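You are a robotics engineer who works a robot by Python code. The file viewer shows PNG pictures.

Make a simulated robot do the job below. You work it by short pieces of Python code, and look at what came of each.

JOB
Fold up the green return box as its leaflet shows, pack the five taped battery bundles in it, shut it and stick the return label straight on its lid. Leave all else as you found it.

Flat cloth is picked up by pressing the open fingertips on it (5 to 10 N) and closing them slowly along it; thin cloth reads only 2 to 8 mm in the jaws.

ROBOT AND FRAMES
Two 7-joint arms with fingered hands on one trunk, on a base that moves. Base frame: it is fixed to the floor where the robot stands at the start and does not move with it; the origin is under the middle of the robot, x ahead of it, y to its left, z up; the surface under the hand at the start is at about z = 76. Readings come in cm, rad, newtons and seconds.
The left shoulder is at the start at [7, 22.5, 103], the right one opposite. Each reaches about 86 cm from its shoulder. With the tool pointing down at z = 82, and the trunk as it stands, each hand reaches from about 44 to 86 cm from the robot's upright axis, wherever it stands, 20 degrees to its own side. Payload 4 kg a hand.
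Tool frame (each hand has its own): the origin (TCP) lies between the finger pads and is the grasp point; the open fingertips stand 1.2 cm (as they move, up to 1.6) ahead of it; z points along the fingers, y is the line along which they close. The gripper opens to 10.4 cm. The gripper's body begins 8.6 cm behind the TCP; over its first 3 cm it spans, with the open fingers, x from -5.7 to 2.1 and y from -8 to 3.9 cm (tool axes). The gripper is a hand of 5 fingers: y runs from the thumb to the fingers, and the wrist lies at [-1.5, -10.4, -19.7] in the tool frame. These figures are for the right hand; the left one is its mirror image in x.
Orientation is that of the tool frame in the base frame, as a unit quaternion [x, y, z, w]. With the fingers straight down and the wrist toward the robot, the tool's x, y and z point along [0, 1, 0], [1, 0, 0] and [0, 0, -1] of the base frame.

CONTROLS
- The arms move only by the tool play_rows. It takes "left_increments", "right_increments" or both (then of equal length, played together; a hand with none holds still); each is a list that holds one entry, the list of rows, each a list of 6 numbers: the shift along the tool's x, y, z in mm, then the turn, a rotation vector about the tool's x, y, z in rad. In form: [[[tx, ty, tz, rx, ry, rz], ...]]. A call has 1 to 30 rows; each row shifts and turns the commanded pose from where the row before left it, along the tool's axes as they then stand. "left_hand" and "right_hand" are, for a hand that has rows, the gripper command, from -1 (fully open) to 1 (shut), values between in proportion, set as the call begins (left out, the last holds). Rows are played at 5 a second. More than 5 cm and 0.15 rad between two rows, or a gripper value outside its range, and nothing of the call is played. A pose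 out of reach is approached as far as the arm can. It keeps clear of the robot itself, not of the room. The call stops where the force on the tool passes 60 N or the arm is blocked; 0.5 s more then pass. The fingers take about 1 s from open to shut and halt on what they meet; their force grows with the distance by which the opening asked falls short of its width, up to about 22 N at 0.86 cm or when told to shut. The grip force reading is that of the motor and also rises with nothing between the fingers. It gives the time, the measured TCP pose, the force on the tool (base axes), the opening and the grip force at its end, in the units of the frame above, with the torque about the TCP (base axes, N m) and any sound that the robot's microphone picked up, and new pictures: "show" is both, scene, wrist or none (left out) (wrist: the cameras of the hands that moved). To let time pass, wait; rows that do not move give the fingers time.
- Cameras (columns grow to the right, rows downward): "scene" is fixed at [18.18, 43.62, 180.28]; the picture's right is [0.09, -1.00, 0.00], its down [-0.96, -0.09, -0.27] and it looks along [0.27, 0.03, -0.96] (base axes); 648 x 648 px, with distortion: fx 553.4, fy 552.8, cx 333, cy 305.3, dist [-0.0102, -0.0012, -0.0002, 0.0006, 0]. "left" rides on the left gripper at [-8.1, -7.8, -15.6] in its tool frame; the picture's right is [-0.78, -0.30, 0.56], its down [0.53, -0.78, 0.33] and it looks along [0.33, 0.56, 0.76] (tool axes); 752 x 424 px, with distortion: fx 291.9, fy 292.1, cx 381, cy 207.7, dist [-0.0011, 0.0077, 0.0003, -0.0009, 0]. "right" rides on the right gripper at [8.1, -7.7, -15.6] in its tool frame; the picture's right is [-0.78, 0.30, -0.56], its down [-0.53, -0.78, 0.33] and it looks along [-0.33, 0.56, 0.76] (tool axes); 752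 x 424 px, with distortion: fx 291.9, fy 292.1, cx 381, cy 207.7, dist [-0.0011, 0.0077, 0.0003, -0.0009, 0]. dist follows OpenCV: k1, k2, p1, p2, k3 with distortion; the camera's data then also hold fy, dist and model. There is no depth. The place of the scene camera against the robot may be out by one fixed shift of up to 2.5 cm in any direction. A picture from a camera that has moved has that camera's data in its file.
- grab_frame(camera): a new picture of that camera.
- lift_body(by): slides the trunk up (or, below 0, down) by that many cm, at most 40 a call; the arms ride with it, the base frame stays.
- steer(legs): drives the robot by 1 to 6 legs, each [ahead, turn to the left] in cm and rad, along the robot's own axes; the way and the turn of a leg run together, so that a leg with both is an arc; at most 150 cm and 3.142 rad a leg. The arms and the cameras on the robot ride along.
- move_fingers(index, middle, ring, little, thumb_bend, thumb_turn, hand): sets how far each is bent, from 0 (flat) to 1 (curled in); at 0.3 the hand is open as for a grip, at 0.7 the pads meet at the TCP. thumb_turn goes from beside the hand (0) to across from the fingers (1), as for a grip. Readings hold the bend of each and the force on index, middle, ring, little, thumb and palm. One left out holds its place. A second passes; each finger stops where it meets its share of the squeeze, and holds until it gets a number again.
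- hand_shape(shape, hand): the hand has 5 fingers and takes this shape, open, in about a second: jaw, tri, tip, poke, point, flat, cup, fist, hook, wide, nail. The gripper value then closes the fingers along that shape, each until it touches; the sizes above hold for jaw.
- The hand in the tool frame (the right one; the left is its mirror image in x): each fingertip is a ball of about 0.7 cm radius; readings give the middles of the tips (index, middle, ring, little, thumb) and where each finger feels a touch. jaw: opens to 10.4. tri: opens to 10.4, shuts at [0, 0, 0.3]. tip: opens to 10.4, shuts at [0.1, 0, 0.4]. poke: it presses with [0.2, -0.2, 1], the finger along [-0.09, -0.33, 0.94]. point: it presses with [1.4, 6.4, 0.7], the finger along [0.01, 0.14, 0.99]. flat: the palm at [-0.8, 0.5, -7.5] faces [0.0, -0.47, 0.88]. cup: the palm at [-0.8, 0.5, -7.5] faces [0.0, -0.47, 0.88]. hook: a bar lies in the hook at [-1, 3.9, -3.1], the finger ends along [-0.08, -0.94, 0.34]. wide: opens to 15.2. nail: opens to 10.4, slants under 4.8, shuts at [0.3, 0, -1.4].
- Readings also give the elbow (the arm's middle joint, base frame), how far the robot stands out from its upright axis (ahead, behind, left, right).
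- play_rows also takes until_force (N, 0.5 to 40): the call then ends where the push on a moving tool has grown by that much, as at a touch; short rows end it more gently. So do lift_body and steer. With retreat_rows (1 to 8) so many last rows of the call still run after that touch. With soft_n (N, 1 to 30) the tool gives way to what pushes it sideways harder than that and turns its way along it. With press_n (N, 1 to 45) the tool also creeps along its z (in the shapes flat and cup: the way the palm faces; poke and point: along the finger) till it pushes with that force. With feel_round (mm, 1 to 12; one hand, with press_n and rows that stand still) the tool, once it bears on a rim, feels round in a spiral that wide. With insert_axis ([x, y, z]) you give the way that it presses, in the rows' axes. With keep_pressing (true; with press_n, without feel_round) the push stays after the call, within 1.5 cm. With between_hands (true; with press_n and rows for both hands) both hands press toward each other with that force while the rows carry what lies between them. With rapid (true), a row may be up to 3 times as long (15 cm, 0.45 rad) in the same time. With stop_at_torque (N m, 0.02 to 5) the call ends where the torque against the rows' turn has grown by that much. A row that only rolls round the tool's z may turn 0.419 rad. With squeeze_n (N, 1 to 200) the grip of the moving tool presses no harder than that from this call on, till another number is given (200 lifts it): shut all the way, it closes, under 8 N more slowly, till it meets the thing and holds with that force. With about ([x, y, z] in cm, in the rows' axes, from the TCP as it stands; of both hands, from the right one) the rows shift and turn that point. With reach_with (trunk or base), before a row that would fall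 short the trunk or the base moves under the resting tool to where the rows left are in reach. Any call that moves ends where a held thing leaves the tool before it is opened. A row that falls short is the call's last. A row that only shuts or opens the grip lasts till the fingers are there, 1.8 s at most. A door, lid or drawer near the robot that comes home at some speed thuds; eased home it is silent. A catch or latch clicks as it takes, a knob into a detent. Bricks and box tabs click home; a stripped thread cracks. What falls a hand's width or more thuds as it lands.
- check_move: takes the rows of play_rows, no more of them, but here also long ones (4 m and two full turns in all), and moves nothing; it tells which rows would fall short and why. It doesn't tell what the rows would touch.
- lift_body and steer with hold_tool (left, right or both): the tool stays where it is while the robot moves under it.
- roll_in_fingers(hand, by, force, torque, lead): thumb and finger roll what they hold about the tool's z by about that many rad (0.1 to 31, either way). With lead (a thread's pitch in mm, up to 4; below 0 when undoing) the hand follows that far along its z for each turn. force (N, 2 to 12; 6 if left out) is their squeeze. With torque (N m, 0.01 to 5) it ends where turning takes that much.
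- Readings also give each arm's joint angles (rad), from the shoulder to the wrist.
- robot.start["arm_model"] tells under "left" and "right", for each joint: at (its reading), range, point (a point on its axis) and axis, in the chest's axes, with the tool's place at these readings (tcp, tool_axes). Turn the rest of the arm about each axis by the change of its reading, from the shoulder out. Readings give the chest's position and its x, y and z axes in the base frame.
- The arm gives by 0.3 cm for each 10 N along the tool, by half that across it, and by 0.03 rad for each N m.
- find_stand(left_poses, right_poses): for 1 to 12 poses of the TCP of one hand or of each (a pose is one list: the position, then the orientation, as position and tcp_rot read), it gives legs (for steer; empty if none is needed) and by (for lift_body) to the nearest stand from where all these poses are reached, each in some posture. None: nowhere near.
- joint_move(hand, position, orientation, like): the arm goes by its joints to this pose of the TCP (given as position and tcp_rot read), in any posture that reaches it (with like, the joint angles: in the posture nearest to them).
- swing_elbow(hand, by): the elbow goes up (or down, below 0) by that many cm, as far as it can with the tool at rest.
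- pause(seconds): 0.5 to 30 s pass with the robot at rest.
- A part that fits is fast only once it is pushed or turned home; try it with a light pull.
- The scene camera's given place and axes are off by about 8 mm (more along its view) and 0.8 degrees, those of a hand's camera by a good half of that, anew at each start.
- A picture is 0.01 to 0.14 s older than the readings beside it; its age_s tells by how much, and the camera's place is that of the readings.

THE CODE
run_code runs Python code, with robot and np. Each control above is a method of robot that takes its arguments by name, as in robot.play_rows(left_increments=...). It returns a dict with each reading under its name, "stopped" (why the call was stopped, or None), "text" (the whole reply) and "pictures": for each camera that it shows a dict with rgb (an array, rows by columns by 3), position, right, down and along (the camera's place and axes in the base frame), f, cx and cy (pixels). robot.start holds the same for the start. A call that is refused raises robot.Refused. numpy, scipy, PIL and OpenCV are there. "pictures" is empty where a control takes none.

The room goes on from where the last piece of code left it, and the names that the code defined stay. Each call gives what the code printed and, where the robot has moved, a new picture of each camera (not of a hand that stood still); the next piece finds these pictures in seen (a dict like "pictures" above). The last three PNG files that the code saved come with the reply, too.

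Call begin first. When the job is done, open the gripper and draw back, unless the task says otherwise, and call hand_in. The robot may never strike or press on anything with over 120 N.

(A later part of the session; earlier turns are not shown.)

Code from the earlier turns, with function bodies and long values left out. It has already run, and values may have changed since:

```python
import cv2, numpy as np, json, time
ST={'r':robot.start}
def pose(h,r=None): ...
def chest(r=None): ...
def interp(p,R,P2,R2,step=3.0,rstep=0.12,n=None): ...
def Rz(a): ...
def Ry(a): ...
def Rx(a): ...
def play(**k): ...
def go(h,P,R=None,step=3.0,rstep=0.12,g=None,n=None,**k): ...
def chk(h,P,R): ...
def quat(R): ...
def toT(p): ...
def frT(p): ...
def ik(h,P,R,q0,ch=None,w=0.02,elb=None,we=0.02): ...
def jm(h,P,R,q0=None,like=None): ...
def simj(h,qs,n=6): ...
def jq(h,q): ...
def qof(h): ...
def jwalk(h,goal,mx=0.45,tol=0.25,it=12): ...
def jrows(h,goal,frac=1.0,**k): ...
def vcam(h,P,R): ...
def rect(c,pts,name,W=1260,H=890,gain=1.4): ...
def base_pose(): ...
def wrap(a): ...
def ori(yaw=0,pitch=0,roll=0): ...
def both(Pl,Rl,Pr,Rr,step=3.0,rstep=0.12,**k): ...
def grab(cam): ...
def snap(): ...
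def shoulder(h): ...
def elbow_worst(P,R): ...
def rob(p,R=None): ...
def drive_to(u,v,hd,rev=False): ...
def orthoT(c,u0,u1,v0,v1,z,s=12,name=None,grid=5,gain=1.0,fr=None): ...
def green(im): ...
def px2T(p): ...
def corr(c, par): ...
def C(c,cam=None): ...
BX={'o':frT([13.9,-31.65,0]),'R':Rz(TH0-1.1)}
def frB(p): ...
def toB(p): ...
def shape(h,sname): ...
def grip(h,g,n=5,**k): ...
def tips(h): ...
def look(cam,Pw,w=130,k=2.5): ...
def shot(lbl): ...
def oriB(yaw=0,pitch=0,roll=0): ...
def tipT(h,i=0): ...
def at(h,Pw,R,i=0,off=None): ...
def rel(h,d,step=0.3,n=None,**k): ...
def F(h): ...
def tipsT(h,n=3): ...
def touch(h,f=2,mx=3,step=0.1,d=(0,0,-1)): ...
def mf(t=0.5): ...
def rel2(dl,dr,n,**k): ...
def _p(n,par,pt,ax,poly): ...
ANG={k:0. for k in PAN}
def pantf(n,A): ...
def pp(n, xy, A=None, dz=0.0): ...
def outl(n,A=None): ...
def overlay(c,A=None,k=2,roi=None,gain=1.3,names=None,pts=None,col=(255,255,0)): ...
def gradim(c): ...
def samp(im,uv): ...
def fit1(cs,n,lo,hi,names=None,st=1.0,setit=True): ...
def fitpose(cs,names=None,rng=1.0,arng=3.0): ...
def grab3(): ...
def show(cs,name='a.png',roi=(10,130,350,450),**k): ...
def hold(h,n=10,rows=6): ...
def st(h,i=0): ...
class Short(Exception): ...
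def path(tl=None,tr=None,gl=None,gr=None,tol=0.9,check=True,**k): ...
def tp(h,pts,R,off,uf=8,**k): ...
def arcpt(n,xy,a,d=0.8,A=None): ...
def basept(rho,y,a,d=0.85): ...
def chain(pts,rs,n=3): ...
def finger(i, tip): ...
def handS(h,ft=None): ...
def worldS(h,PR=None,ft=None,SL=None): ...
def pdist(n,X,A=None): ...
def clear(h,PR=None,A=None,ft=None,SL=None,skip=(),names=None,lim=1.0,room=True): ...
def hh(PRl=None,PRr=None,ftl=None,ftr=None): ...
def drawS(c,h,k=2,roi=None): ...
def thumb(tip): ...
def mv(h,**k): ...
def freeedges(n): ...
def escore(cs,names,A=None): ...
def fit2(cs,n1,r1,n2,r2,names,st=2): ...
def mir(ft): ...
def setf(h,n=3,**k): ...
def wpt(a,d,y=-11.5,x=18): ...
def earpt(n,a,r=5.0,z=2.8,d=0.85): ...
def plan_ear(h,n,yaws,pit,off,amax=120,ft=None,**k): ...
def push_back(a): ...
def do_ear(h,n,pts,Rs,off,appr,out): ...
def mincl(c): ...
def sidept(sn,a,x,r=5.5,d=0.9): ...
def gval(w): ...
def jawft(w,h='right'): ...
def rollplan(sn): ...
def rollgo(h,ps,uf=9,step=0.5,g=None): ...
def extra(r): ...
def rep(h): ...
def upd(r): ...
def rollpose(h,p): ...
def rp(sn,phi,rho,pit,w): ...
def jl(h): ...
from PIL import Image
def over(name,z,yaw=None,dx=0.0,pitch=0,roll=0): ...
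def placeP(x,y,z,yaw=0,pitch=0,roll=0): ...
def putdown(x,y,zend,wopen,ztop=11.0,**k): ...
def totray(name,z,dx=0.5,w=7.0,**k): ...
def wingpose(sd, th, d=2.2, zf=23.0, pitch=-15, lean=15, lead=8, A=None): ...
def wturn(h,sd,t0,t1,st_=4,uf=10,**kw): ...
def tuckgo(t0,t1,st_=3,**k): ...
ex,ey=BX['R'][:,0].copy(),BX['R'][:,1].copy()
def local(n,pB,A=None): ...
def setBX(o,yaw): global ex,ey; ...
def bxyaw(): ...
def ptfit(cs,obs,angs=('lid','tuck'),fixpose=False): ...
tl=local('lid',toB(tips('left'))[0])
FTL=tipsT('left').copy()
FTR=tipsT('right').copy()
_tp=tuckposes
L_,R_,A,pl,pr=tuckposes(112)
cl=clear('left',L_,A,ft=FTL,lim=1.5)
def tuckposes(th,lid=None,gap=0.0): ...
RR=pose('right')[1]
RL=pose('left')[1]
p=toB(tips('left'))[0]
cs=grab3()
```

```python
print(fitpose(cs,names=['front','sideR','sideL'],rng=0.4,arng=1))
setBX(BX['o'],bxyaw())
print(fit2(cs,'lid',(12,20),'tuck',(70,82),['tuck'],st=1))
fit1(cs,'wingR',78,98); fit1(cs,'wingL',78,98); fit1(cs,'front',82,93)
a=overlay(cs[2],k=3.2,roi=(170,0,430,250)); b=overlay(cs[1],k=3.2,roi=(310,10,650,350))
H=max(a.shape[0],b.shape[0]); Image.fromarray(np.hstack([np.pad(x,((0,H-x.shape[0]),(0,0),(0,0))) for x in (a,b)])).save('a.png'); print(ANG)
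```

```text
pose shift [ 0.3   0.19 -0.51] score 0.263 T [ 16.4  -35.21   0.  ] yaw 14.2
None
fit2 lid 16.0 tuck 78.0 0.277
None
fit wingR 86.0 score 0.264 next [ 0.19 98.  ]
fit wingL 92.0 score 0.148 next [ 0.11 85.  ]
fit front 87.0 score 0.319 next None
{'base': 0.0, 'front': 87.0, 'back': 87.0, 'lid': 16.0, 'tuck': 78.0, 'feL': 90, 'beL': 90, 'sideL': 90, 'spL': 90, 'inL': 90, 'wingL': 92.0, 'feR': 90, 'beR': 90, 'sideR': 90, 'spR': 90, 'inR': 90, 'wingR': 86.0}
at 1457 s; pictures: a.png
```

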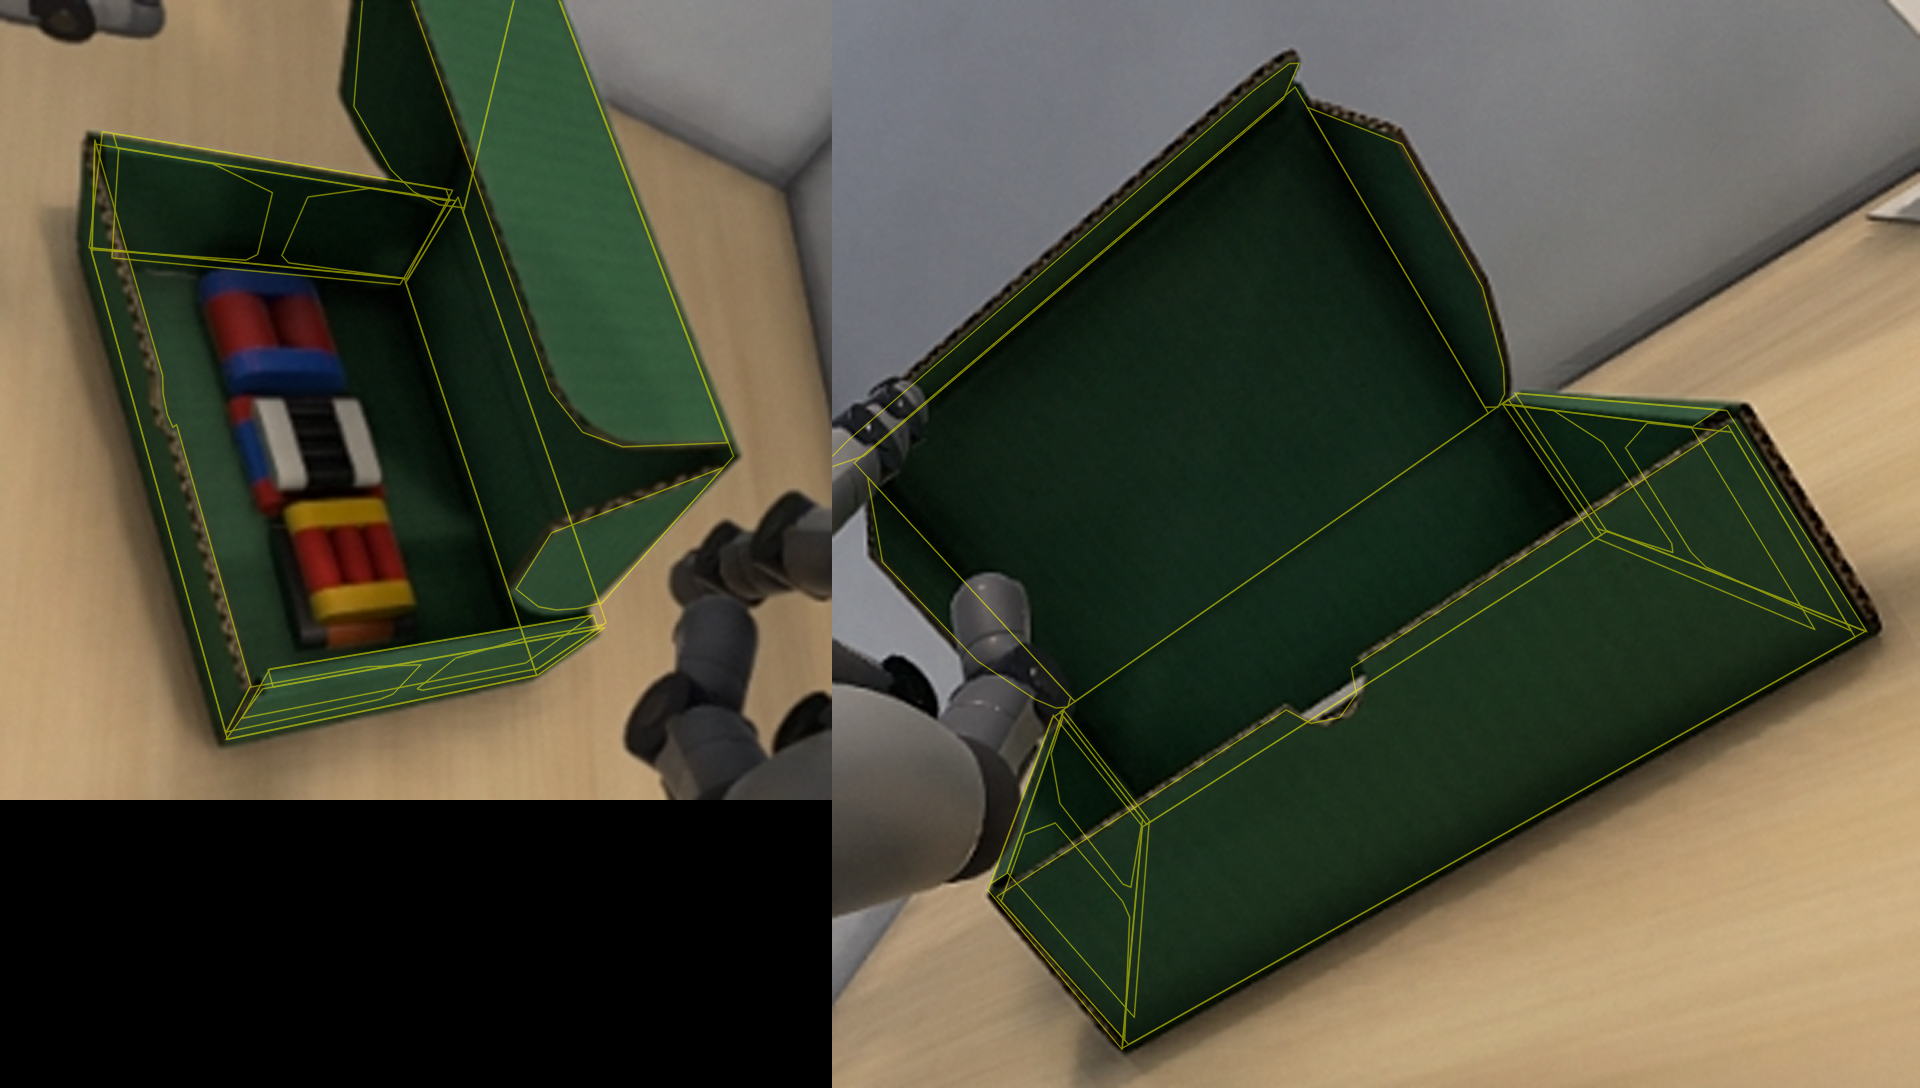

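```python
setBX(frT([16.28,-35.34,0]),14.45); ANG.update(wingL=87,wingR=86,tuck=77)
go('right',pose('right')[0]+np.array([0,0,3])-ey*3,pose('right')[1])
shape('right','jaw'); grip('right',gval(8.15),n=5); FTR=tipsT('right').copy(); print(FTR)
def lidthumb(phi,gap=0.0,pitch=-35,y=0.5):
    A=dict(ANG); A['lid']=phi; a=np.radians(phi-3)
    l=min(12.3,(6.9+0.85*np.cos(a))/max(np.sin(a),1e-3))
    p=np.array(pp('lid',[13.7+l,y],A,dz=-0.88-gap)).reshape(3)
    return at('right',frB(p),oriB(0,pitch),off=FTR[4]),A,p
for phi in (16,25,35,45,55,62,68,72):
    PR,A,p=lidthumb(phi); A['tuck']=77 if phi<62 else 98
    print(phi,p,toB(PR[0]+PR[1]@FTR[1]),clear('right',PR,A,ft=FTR,lim=1.0,skip=('thumbtip',)))
RLg=oriB(-5,10); FTL=tipsT('left').copy()
pf_=np.array(pp('front',[-7.2-4.0,0.5],dz=-0.85)).reshape(3); print(pf_,clear('left',at('left',frB(pf_),RLg,off=FTL[0]),ft=FTL,lim=3))
```

```text
[[ 0.57  4.71  0.43]
 [-1.08  4.85  0.42]
 [-2.76  4.78  0.02]
 [-4.32  4.89 -1.51]
 [-0.02 -4.96  0.33]]
16 [ 5.63  0.5  18.82] [13.61 -0.56 13.12] {'lid': (0.8, 'thumb'), 'tuck': (0.8, 'thumb')}
25 [ 3.75  0.5  18.38] [11.73 -0.56 12.67] {'lid': (1.0, 'thumb')}
35 [ 1.77  0.5  17.54] [ 9.75 -0.56 11.84] {}
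45 [ 0.66  0.5  15.59] [ 8.65 -0.56  9.89] {}
55 [ 0.66  0.5  13.13] [ 8.64 -0.56  7.43] {'back': (0.5, 'indextip'), 'lid': (0.5, 'indextip')}
62 [ 0.66  0.5  11.8 ] [ 8.64 -0.56  6.1 ] {'back': (0.2, 'indextip'), 'lid': (0.2, 'indextip')}
68 [ 0.65  0.5  10.82] [ 8.64 -0.56  5.12] {'back': (0.2, 'indextip'), 'lid': (0.9, 'indextip')}
72 [ 0.65  0.5  10.23] [ 8.64 -0.56  4.53] {'back': (0.2, 'indextip')}
[-8.26  0.5   4.1 ] {'front': (0.0, 'indextip'), 'table': (1.4, 'thumb')}
at 1464 s; pictures: scene, right
```

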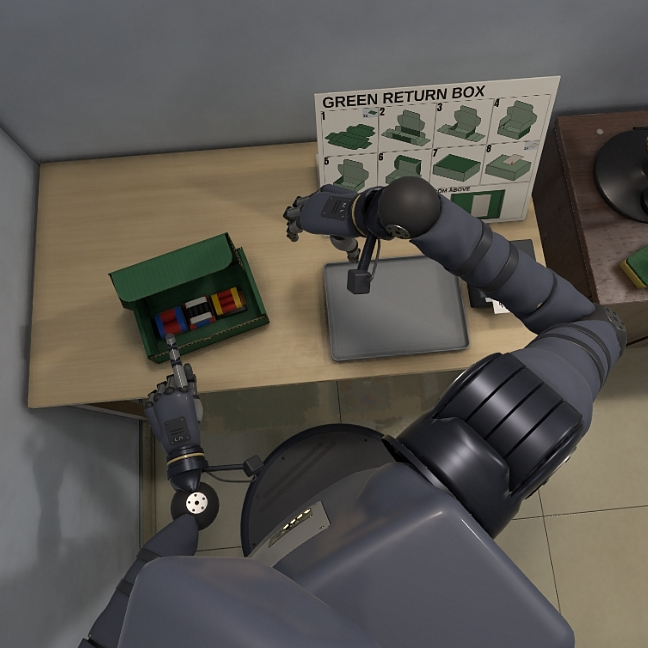

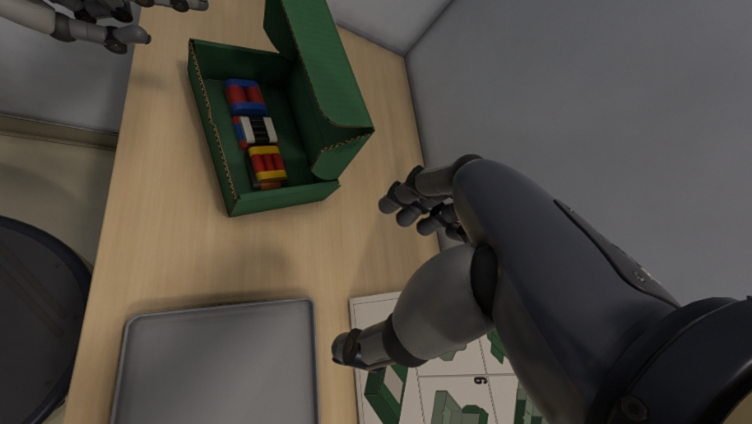

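```python
PR,A,p=lidthumb(16,gap=1.2)
T=interp(*pose('right'),frB([10,-15,23]),oriB(10,-20),step=3); T+=interp(*T[-1],PR[0]+np.array([0,0,1.5])+ex*0.5,PR[1],step=2.5); T+=interp(*T[-1],*PR,step=1)
print([clear('right',t,ft=FTR,lim=1.0) for t in T])
path(tr=T); jl('right')
tp('left',[[-11.5,1.5,9],[-9.6,0.5,4.3]],RLg,FTL[0],uf=None,step=1.5); FTL=tipsT('left').copy()
try: tp('left',[pf_+[-0.1,0,0]],RLg,FTL[0],uf=2,step=0.2)
except Short as e: print(e)
jl('left'); print(toB(tips('left'))[0],toB(tips('right'))[4])
cs=grab3(); show(cs)
```

```text
[{}, {}, {}, {}, {}, {}, {}, {}, {}, {}, {}, {}, {}, {}, {}, {}]
right [ 0.98  0.04 -0.51  0.67  0.42 -1.55  0.64] elbT [  9.58 -56.04  40.52]
FORCE STOP stopped in row 8 (left hand): the force  [-0.8  0.3  0.4] [0.9 0.1 0.5]
force stop at [-8.33  0.5   4.11]
left [ 0.28  0.4  -1.35  1.61 -0.42 -0.81  1.21] elbT [-39.21 -21.51  27.44]
[-8.3   0.39  4.15] [ 6.67  0.68 19.07]
at 1474 s; pictures: scene, right, left, a.png
```

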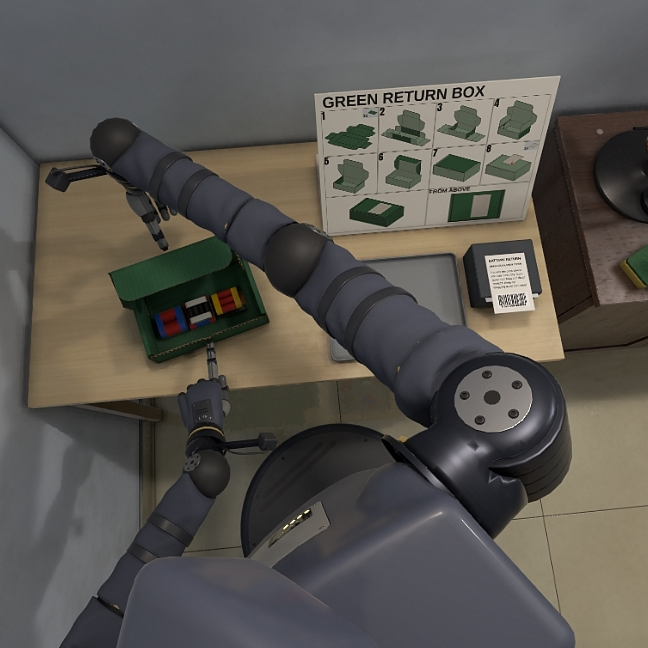

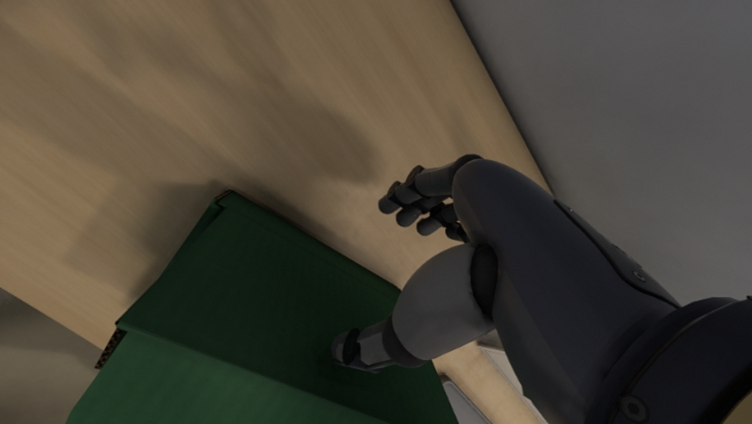

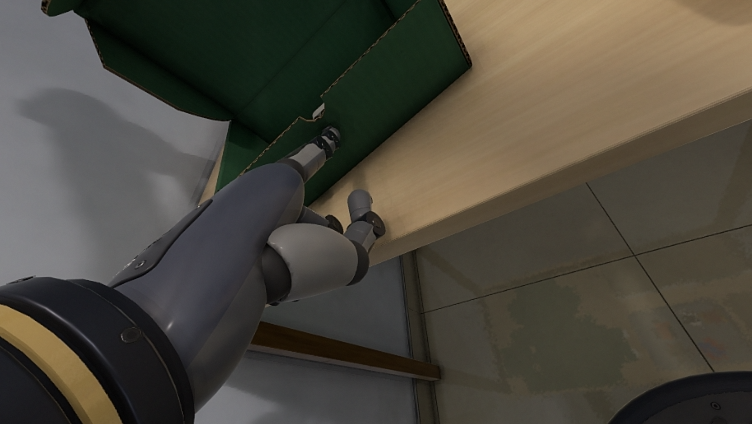

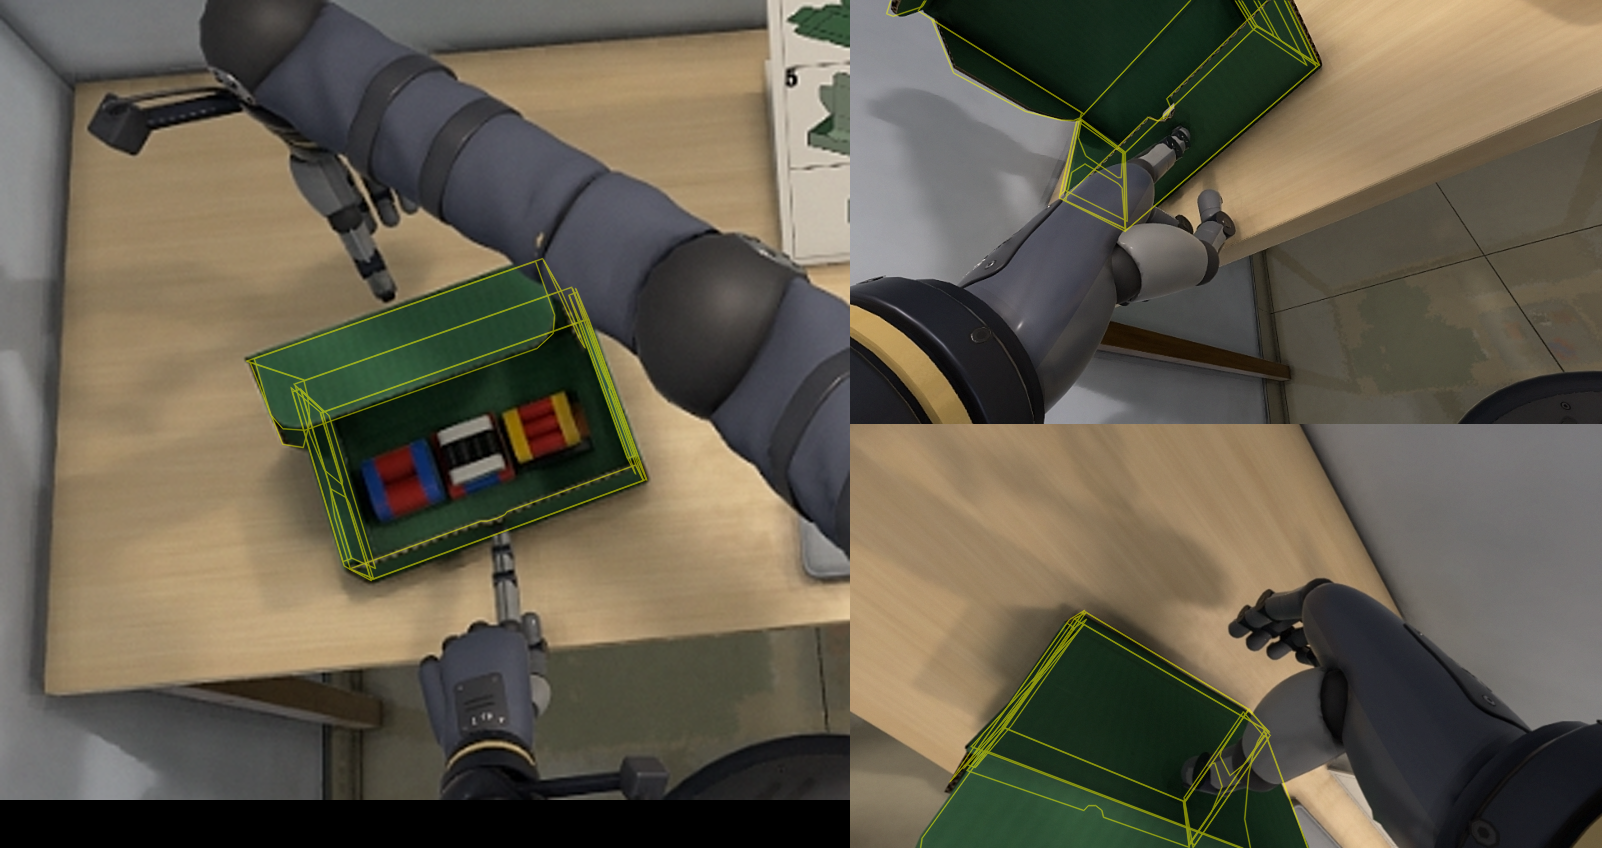

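```python
def lidgo(p0,p1,st_=2,uf=6,**k):
    T=[lidthumb(ph,**k)[0] for ph in np.linspace(p0,p1,int(abs(p1-p0)/st_)+1)]
    r=path(tr=T,until_force=uf); print(p1,'FR',BX['R'].T@F('right'),'FL',BX['R'].T@F('left'),toB(tips('right'))[4],ST['r']['right_finger forces']); return r
go('right',*lidthumb(16)[0],step=0.3,until_force=5)
lidgo(16,30); lidgo(30,38); lidgo(38,46)
cs=grab3(); ANG['lid']=46; show(cs)
```

```text
30 FR [2.18 0.4  0.2 ] FL [-1.05 -1.05 -0.4 ] [ 2.92  0.66 17.91] [0.0, 0.0, 0.0, 0.1, 1.6, 0.0]
38 FR [0.92 0.78 1.3 ] FL [-1.08  0.29  1.5 ] [ 1.17  0.47 17.23] [0.0, 0.0, 0.1, 0.1, 1.9, 0.0]
46 FR [1.56 0.48 2.5 ] FL [ 0.24 -0.67 -0.6 ] [ 0.75  0.45 15.29] [0.0, 0.0, 0.1, 0.1, 2.1, 0.1]
at 1480 s; pictures: scene, right, a.png
```

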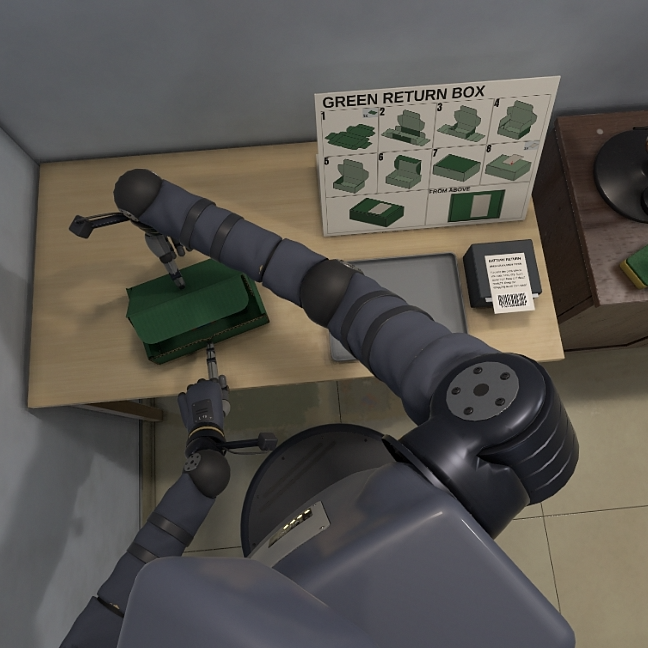

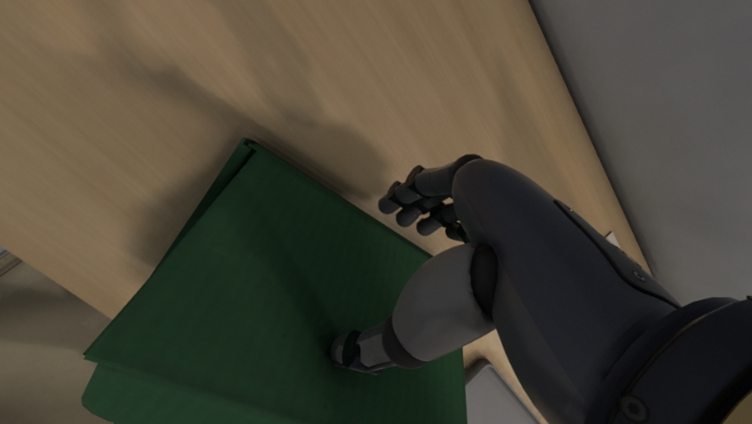

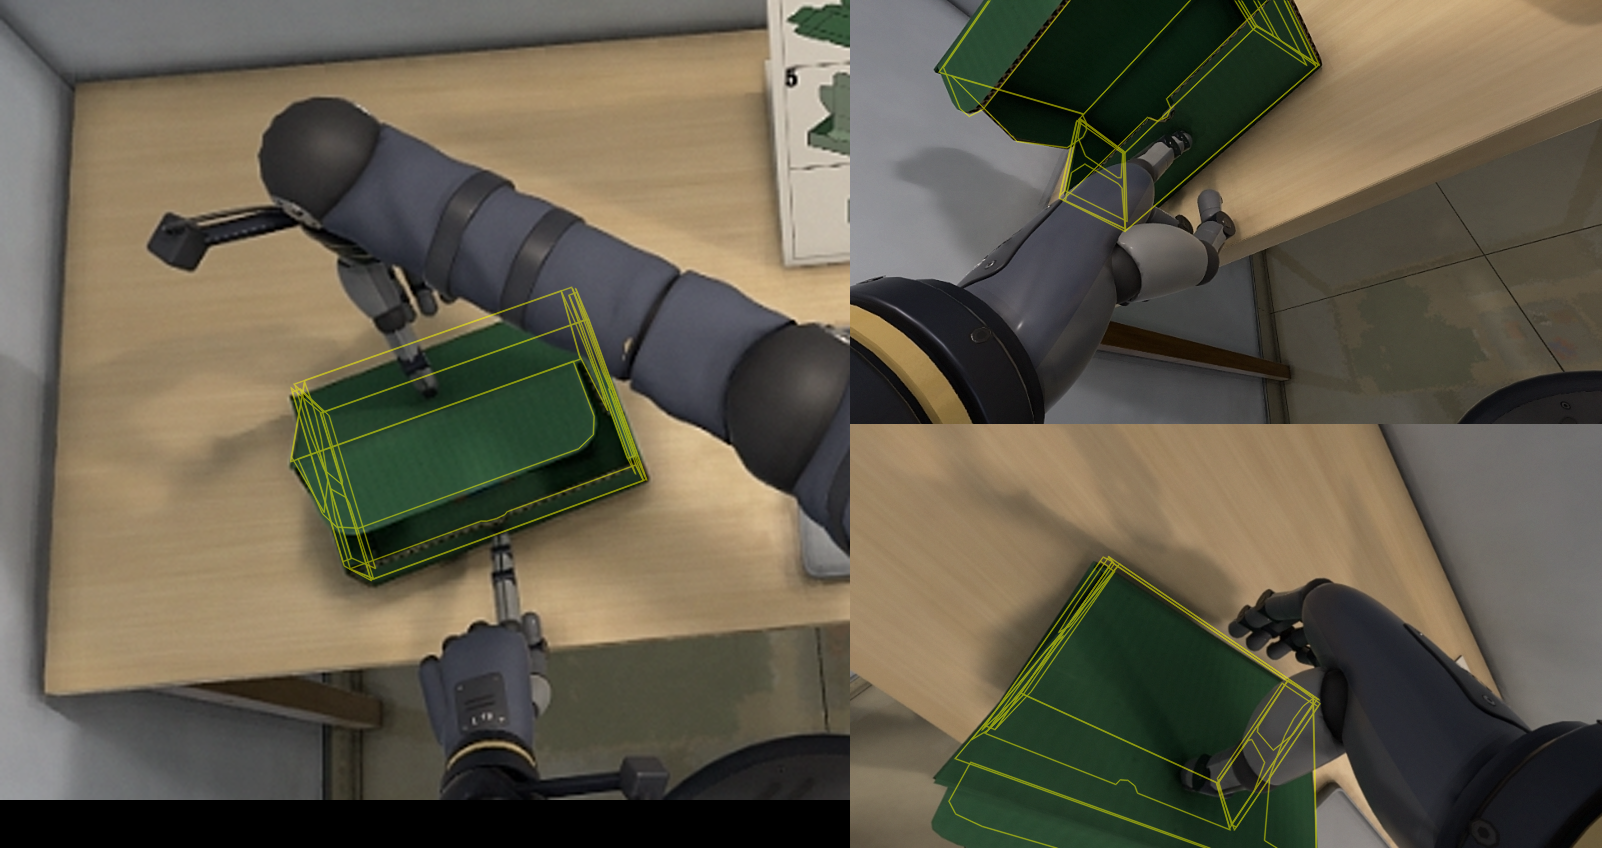

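```python
lidgo(46,54,uf=4); lidgo(54,61,st_=1.5,uf=4)
print(toB(tips('right')))
# left finger backs off and rises to look at the flap
tp('left',[[-10.5,0.5,5],[-11.8,0.3,9.6]],RLg,FTL[0],uf=None,step=1.0)
cs=grab3(); ANG['lid']=60; show(cs)
```

```text
54 FR [1.25 0.07 2.4 ] FL [0.04 0.09 0.3 ] [ 0.72  0.68 13.37] [0.0, 0.1, 0.0, 0.1, 2.5, 0.0]
61 FR [1.47 0.52 2.7 ] FL [ 0.36 -0.17  0.2 ] [ 0.63  0.45 12.08] [0.0, 0.0, 0.0, 0.1, 2.7, 0.0]
[[ 8.32  1.1   6.49]
 [ 8.44 -0.55  6.41]
 [ 8.62 -2.23  6.78]
 [ 9.59 -3.8   7.96]
 [ 0.63  0.45 12.08]]
at 1485 s; pictures: scene, right, left, a.png
```

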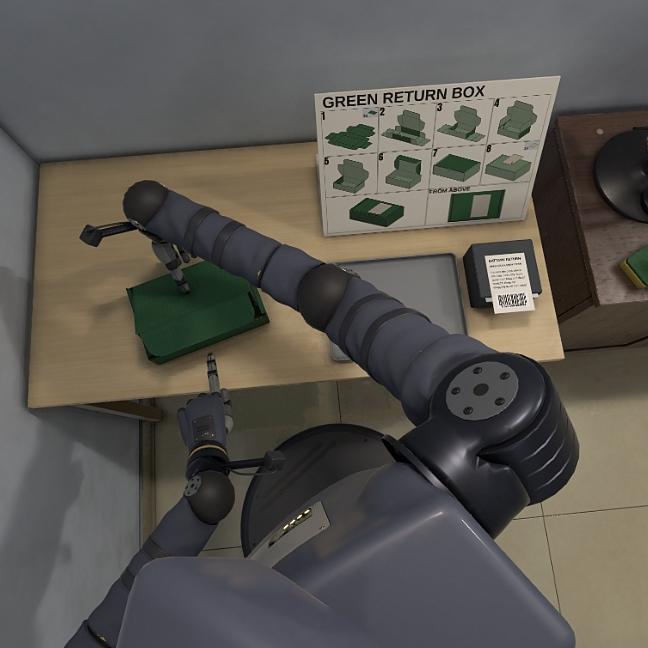

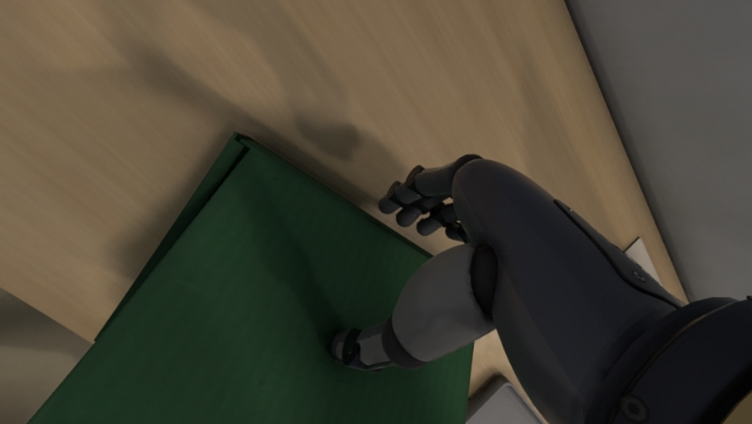

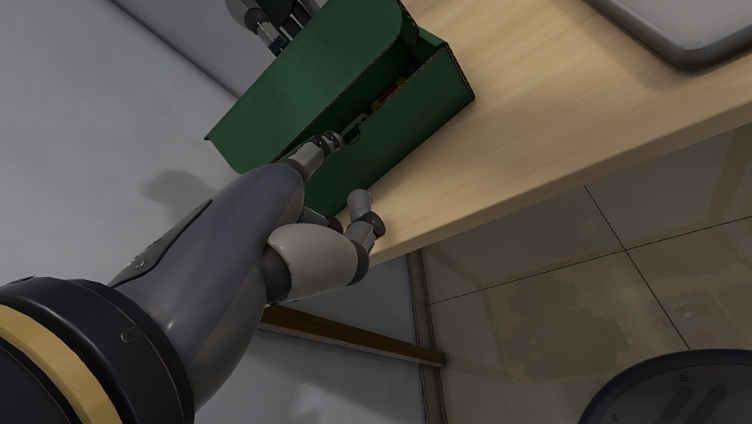

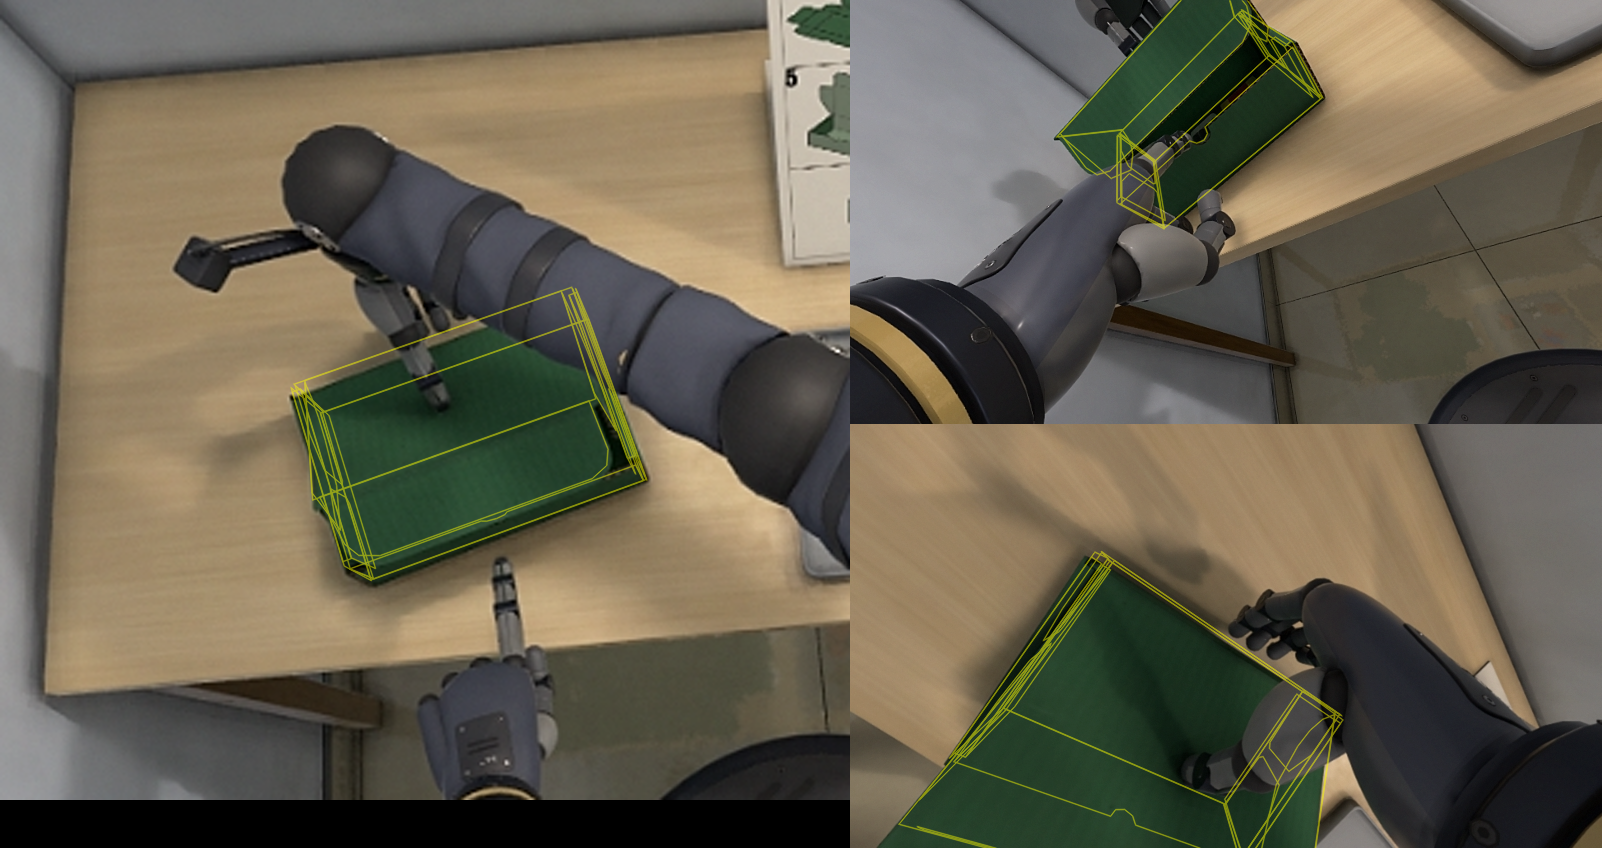

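```python
def zoom(c,x0,y0,x1,y1,k=4,gain=1.8):
    im=np.clip(c['rgb'][y0:y1,x0:x1].astype(float)*gain,0,255).astype(np.uint8)
    im=cv2.resize(im,None,fx=k,fy=k,interpolation=cv2.INTER_CUBIC)
    for x in range((x0//20+1)*20,x1,20): cv2.line(im,(int((x-x0+.5)*k),0),(int((x-x0+.5)*k),8),(255,255,0),1); cv2.putText(im,str(x),(int((x-x0)*k),20),0,.4,(255,255,0),1)
    for y in range((y0//20+1)*20,y1,20): cv2.line(im,(0,int((y-y0+.5)*k)),(8,int((y-y0+.5)*k)),(255,255,0),1); cv2.putText(im,str(y),(10,int((y-y0)*k)+5),0,.4,(255,255,0),1)
    return im
ANG['back']=90; ANG['lid']=57
ptfit(cs,[(1,'front',[-13.6,-11.05],(445,44)),(1,'front',[-7.2,-11.05],(473,98)),(1,'front',[-12.6,0],(352,140)),(1,'lid',[27.65,10.2],(205,139)),(1,'tuck',[32.9,-9.2],(402,30)),
 (2,'back',[13.7,11.05],(238,134)),(0,'back',[13.7,11.05],(126.5,289)),(0,'lid',[27.65,10.2],(135,333)),(0,'front',[-7.2,11.05],(159,362.5)),(0,'front',[-7.2,-11.05],(269,321.5))],angs=('back','lid','tuck'))
Image.fromarray(overlay(cs[1],k=5,roi=(190,0,490,230))).save('a.png')
Image.fromarray(zoom(cs[1],190,0,490,230,k=5)).save('b.png')
Image.fromarray(overlay(cs[0],k=7,roi=(115,245,285,375))).save('c.png')
```

```text
T [ 15.93 -35.35   0.  ] yaw 16.3 {'back': 87.7, 'lid': 58.9, 'tuck': 105.8} res [-1.4  1.2 -1.9 -0.4  3.6  0.4 -0.3  0.3 -0.1 -0.2  0.5  0.6  0.1 -1.6  0.9  0.   1.9  1.6 -1.4 -0.1]
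at 1485 s; pictures: a.png, b.png, c.png
```

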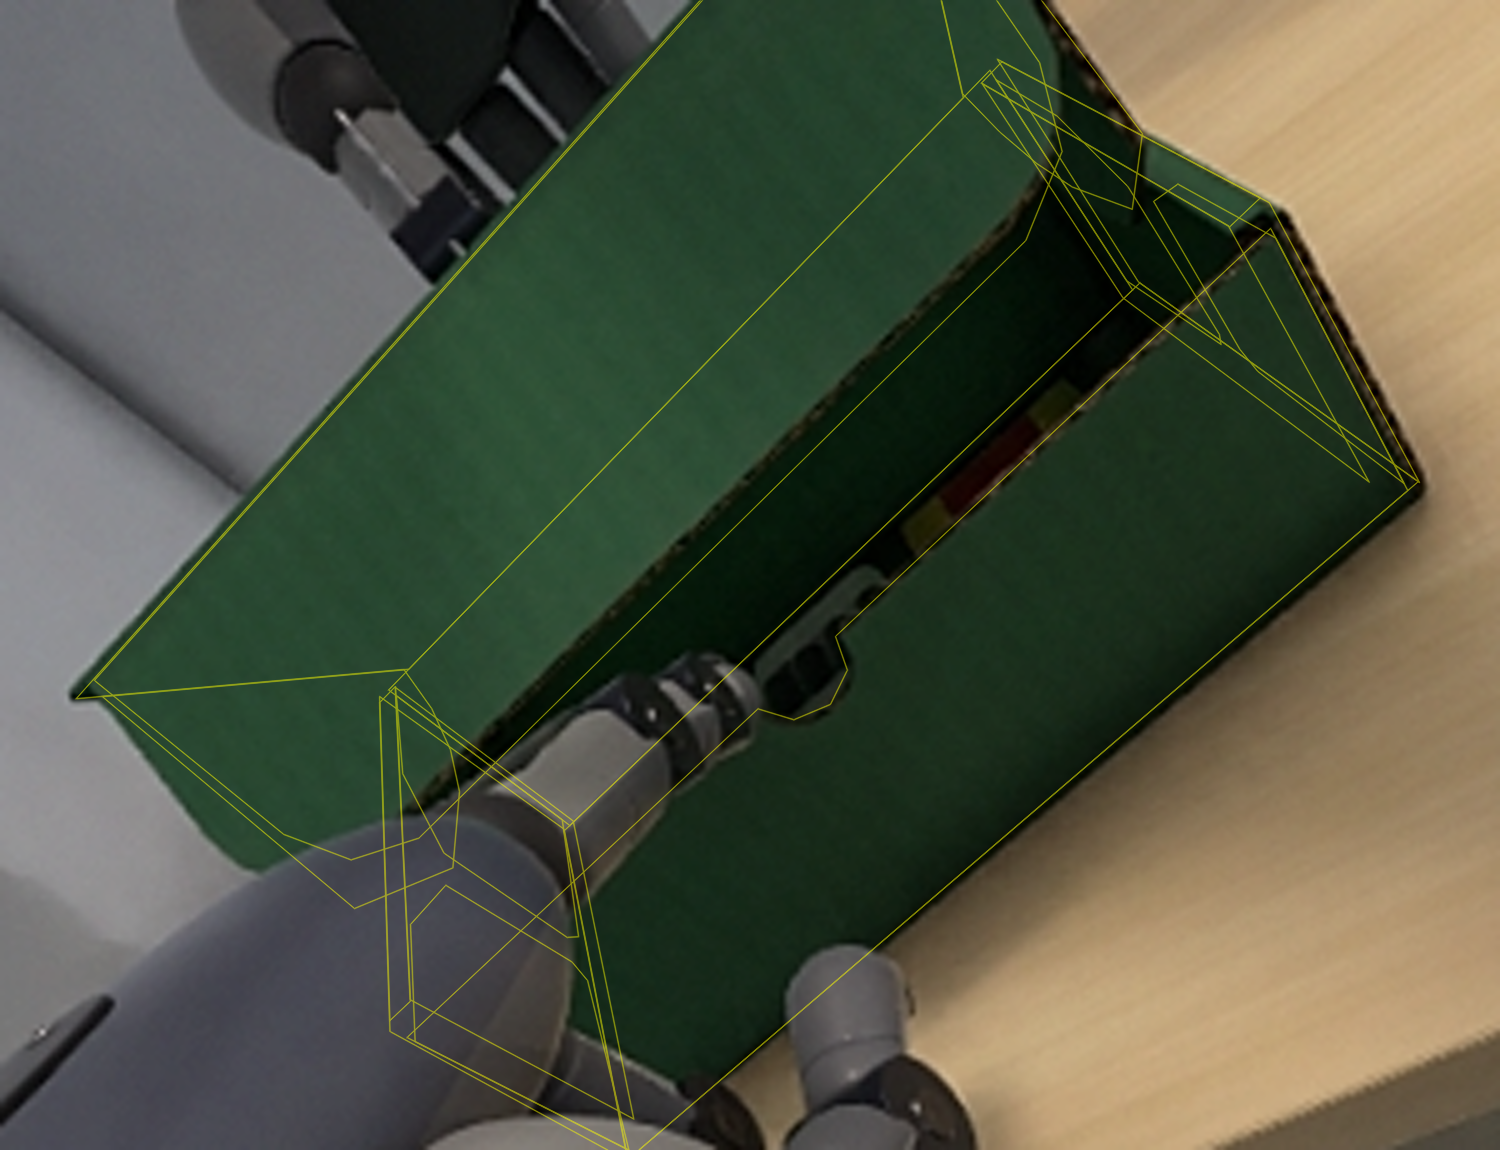

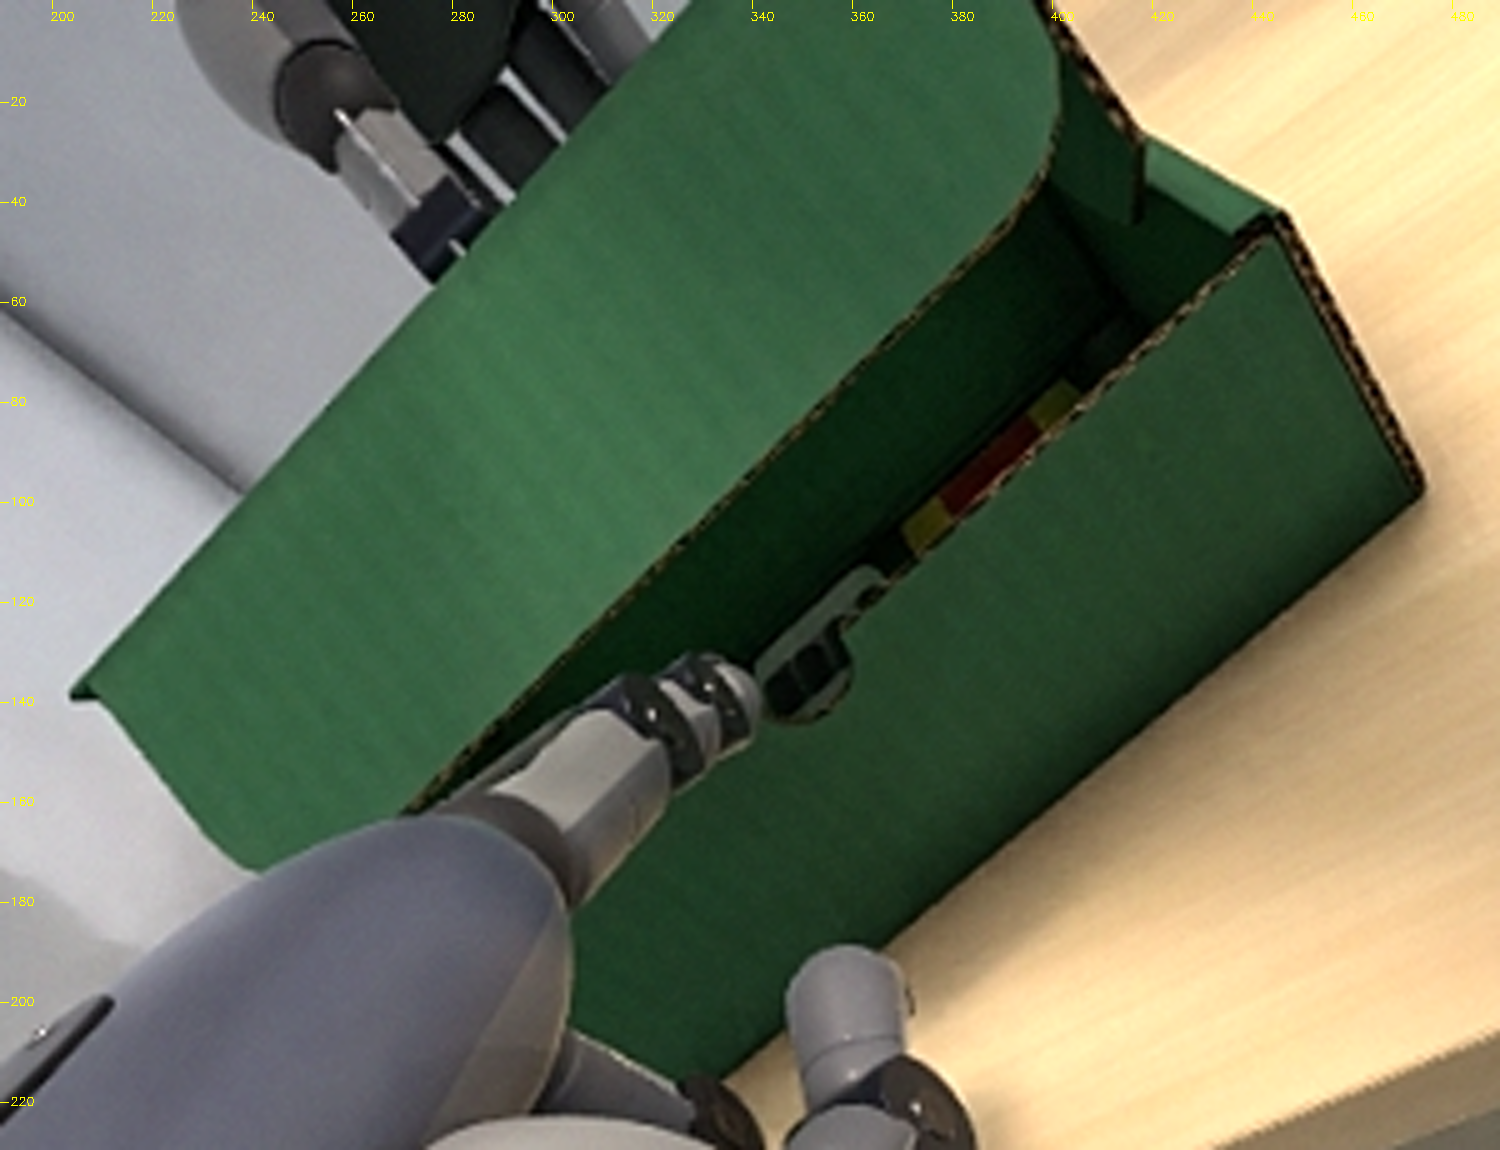

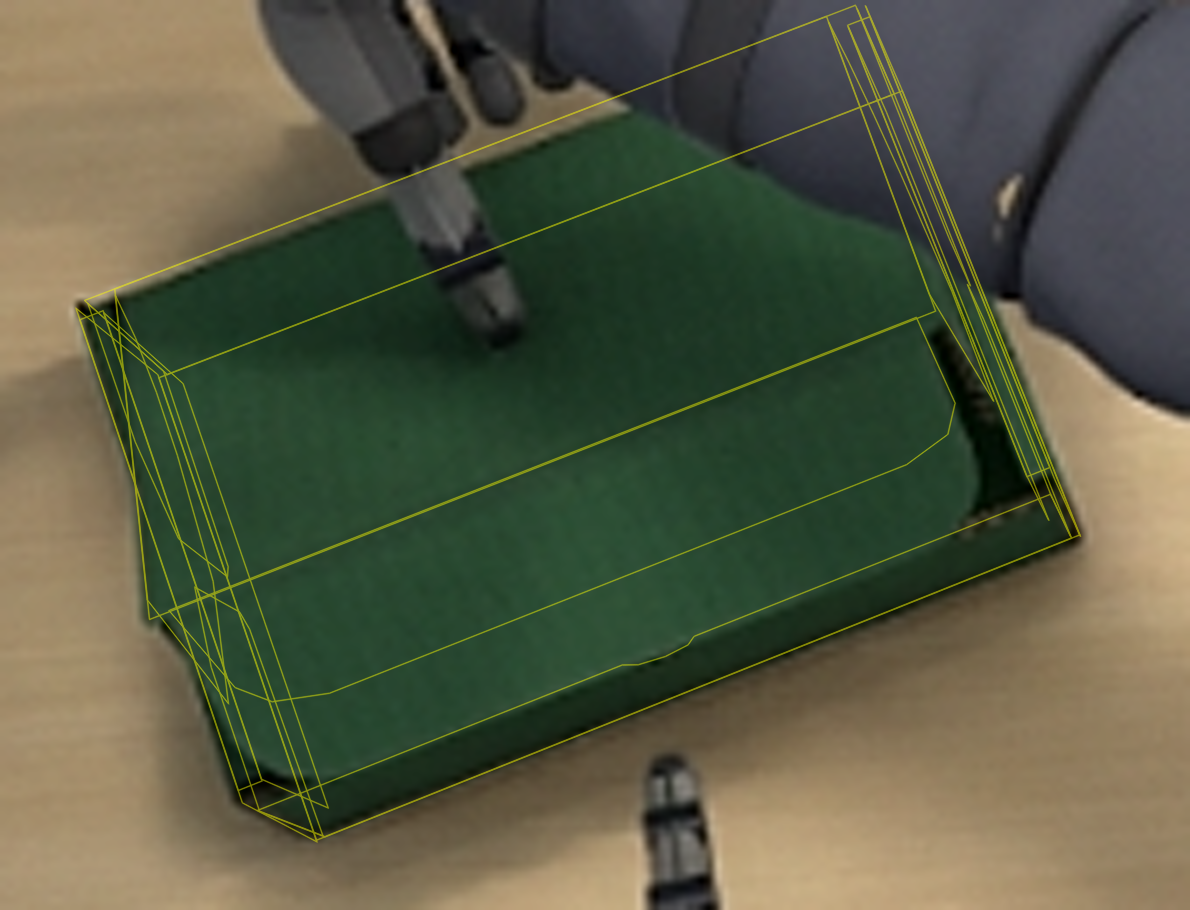

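```python
setBX(frT([15.95,-35.35,0]),15.9); ANG.update(back=89,lid=57.5,tuck=77)
FTR=tipsT('right').copy(); FTL=tipsT('left').copy(); print(toB(tips('right')), local('lid',toB(tips('right'))[4])-[13.7,0,0])
RRl=oriB(0,-35); dxy=(BX['R'].T@RRl@(FTR[1]-FTR[4]))
def lidthumb(phi,gap=0.0,y=0.5):
    A=dict(ANG); A['lid']=phi
    xf=np.array(pp('back',[12.5,0],A,dz=-0.88)).reshape(3)[0]; xt=xf-dxy[0]
    p0=np.array(pp('lid',[13.7,y],A,dz=-0.88-gap)).reshape(3); p1=np.array(pp('lid',[14.7,y],A,dz=-0.88-gap)).reshape(3)
    l=(xt-p0[0])/(p1[0]-p0[0]); p=p0+l*(p1-p0)
    return at('right',frB(p),RRl,off=FTR[4]),A,p
def tuckfing(phi,th,gap=0.0,y=0.1,zmin=7.3):
    A=dict(ANG); A['lid']=phi; A['tuck']=th
    for L in np.arange(4.8,2,-0.05):
        p=np.array(pp('tuck',[27.6+L,y],A,dz=-0.85-gap)).reshape(3)
        if p[2]>=zmin: break
    return at('left',frB(p),RLg,off=FTL[0]),A,p,L
for phi,th in ((58,77),(61,77),(61,90),(61,103),(65,103),(68,103),(71,103),(74,102)):
    PL,A,p,L=tuckfing(phi,th); tipp=np.array(pp('tuck',[33.5,0],A)).reshape(3)
    print(phi,th,'thumb',lidthumb(phi)[2],'fing',p,round(L,2),'edge',tipp,clear('left',PL,A,ft=FTL,lim=0.6,names=['front','tuck']))
print(pp('front',[-13.6,0]))
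```

```text
[[ 8.79  0.71  6.52]
 [ 8.87 -0.94  6.45]
 [ 9.   -2.62  6.81]
 [ 9.94 -4.2   8.  ]
 [ 0.96  0.4  12.14]] [ 8.33  0.4  -1.07]
58 77 thumb [ 0.29  0.5  12.26] fing [-8.39  0.1  11.5 ] 4.8 edge [-8.59  0.   10.12] {'tuck': (-0.0, 'indextip')}
61 77 thumb [ 0.29  0.5  11.72] fing [-8.62  0.1  10.67] 4.8 edge [-8.75  0.    9.28] {'tuck': (0.0, 'indextip')}
61 90 thumb [ 0.29  0.5  11.72] fing [-7.86  0.1   9.87] 4.8 edge [-7.67  0.    8.49] {'tuck': (-0.0, 'indextip')}
61 103 thumb [ 0.29  0.5  11.72] fing [-6.94  0.1   9.26] 4.8 edge [-6.45  0.    7.96] {'tuck': (0.0, 'indextip')}
65 103 thumb [ 0.29  0.5  11.05] fing [-7.09  0.1   8.26] 4.8 edge [-6.51  0.    6.99] {'tuck': (0.0, 'indextip')}
68 103 thumb [ 0.29  0.5  10.59] fing [-7.15  0.1   7.5 ] 4.8 edge [-6.51  0.    6.27] {'front': (0.5, 'indextip'), 'tuck': (0.0, 'indextip')}
71 103 thumb [ 0.29  0.5  10.14] fing [-7.1   0.1   7.34] 4.2 edge [-6.47  0.    5.55] {'front': (0.4, 'indextip'), 'tuck': (0.0, 'indextip')}
74 102 thumb [0.29 0.5  9.72] fing [-7.13  0.1   7.3 ] 3.5 edge [-6.49  0.    4.84] {'front': (0.4, 'indextip'), 'tuck': (-0.0, 'indextip')}
[-7.53  0.    6.54]
at 1488 s; pictures: scene
```

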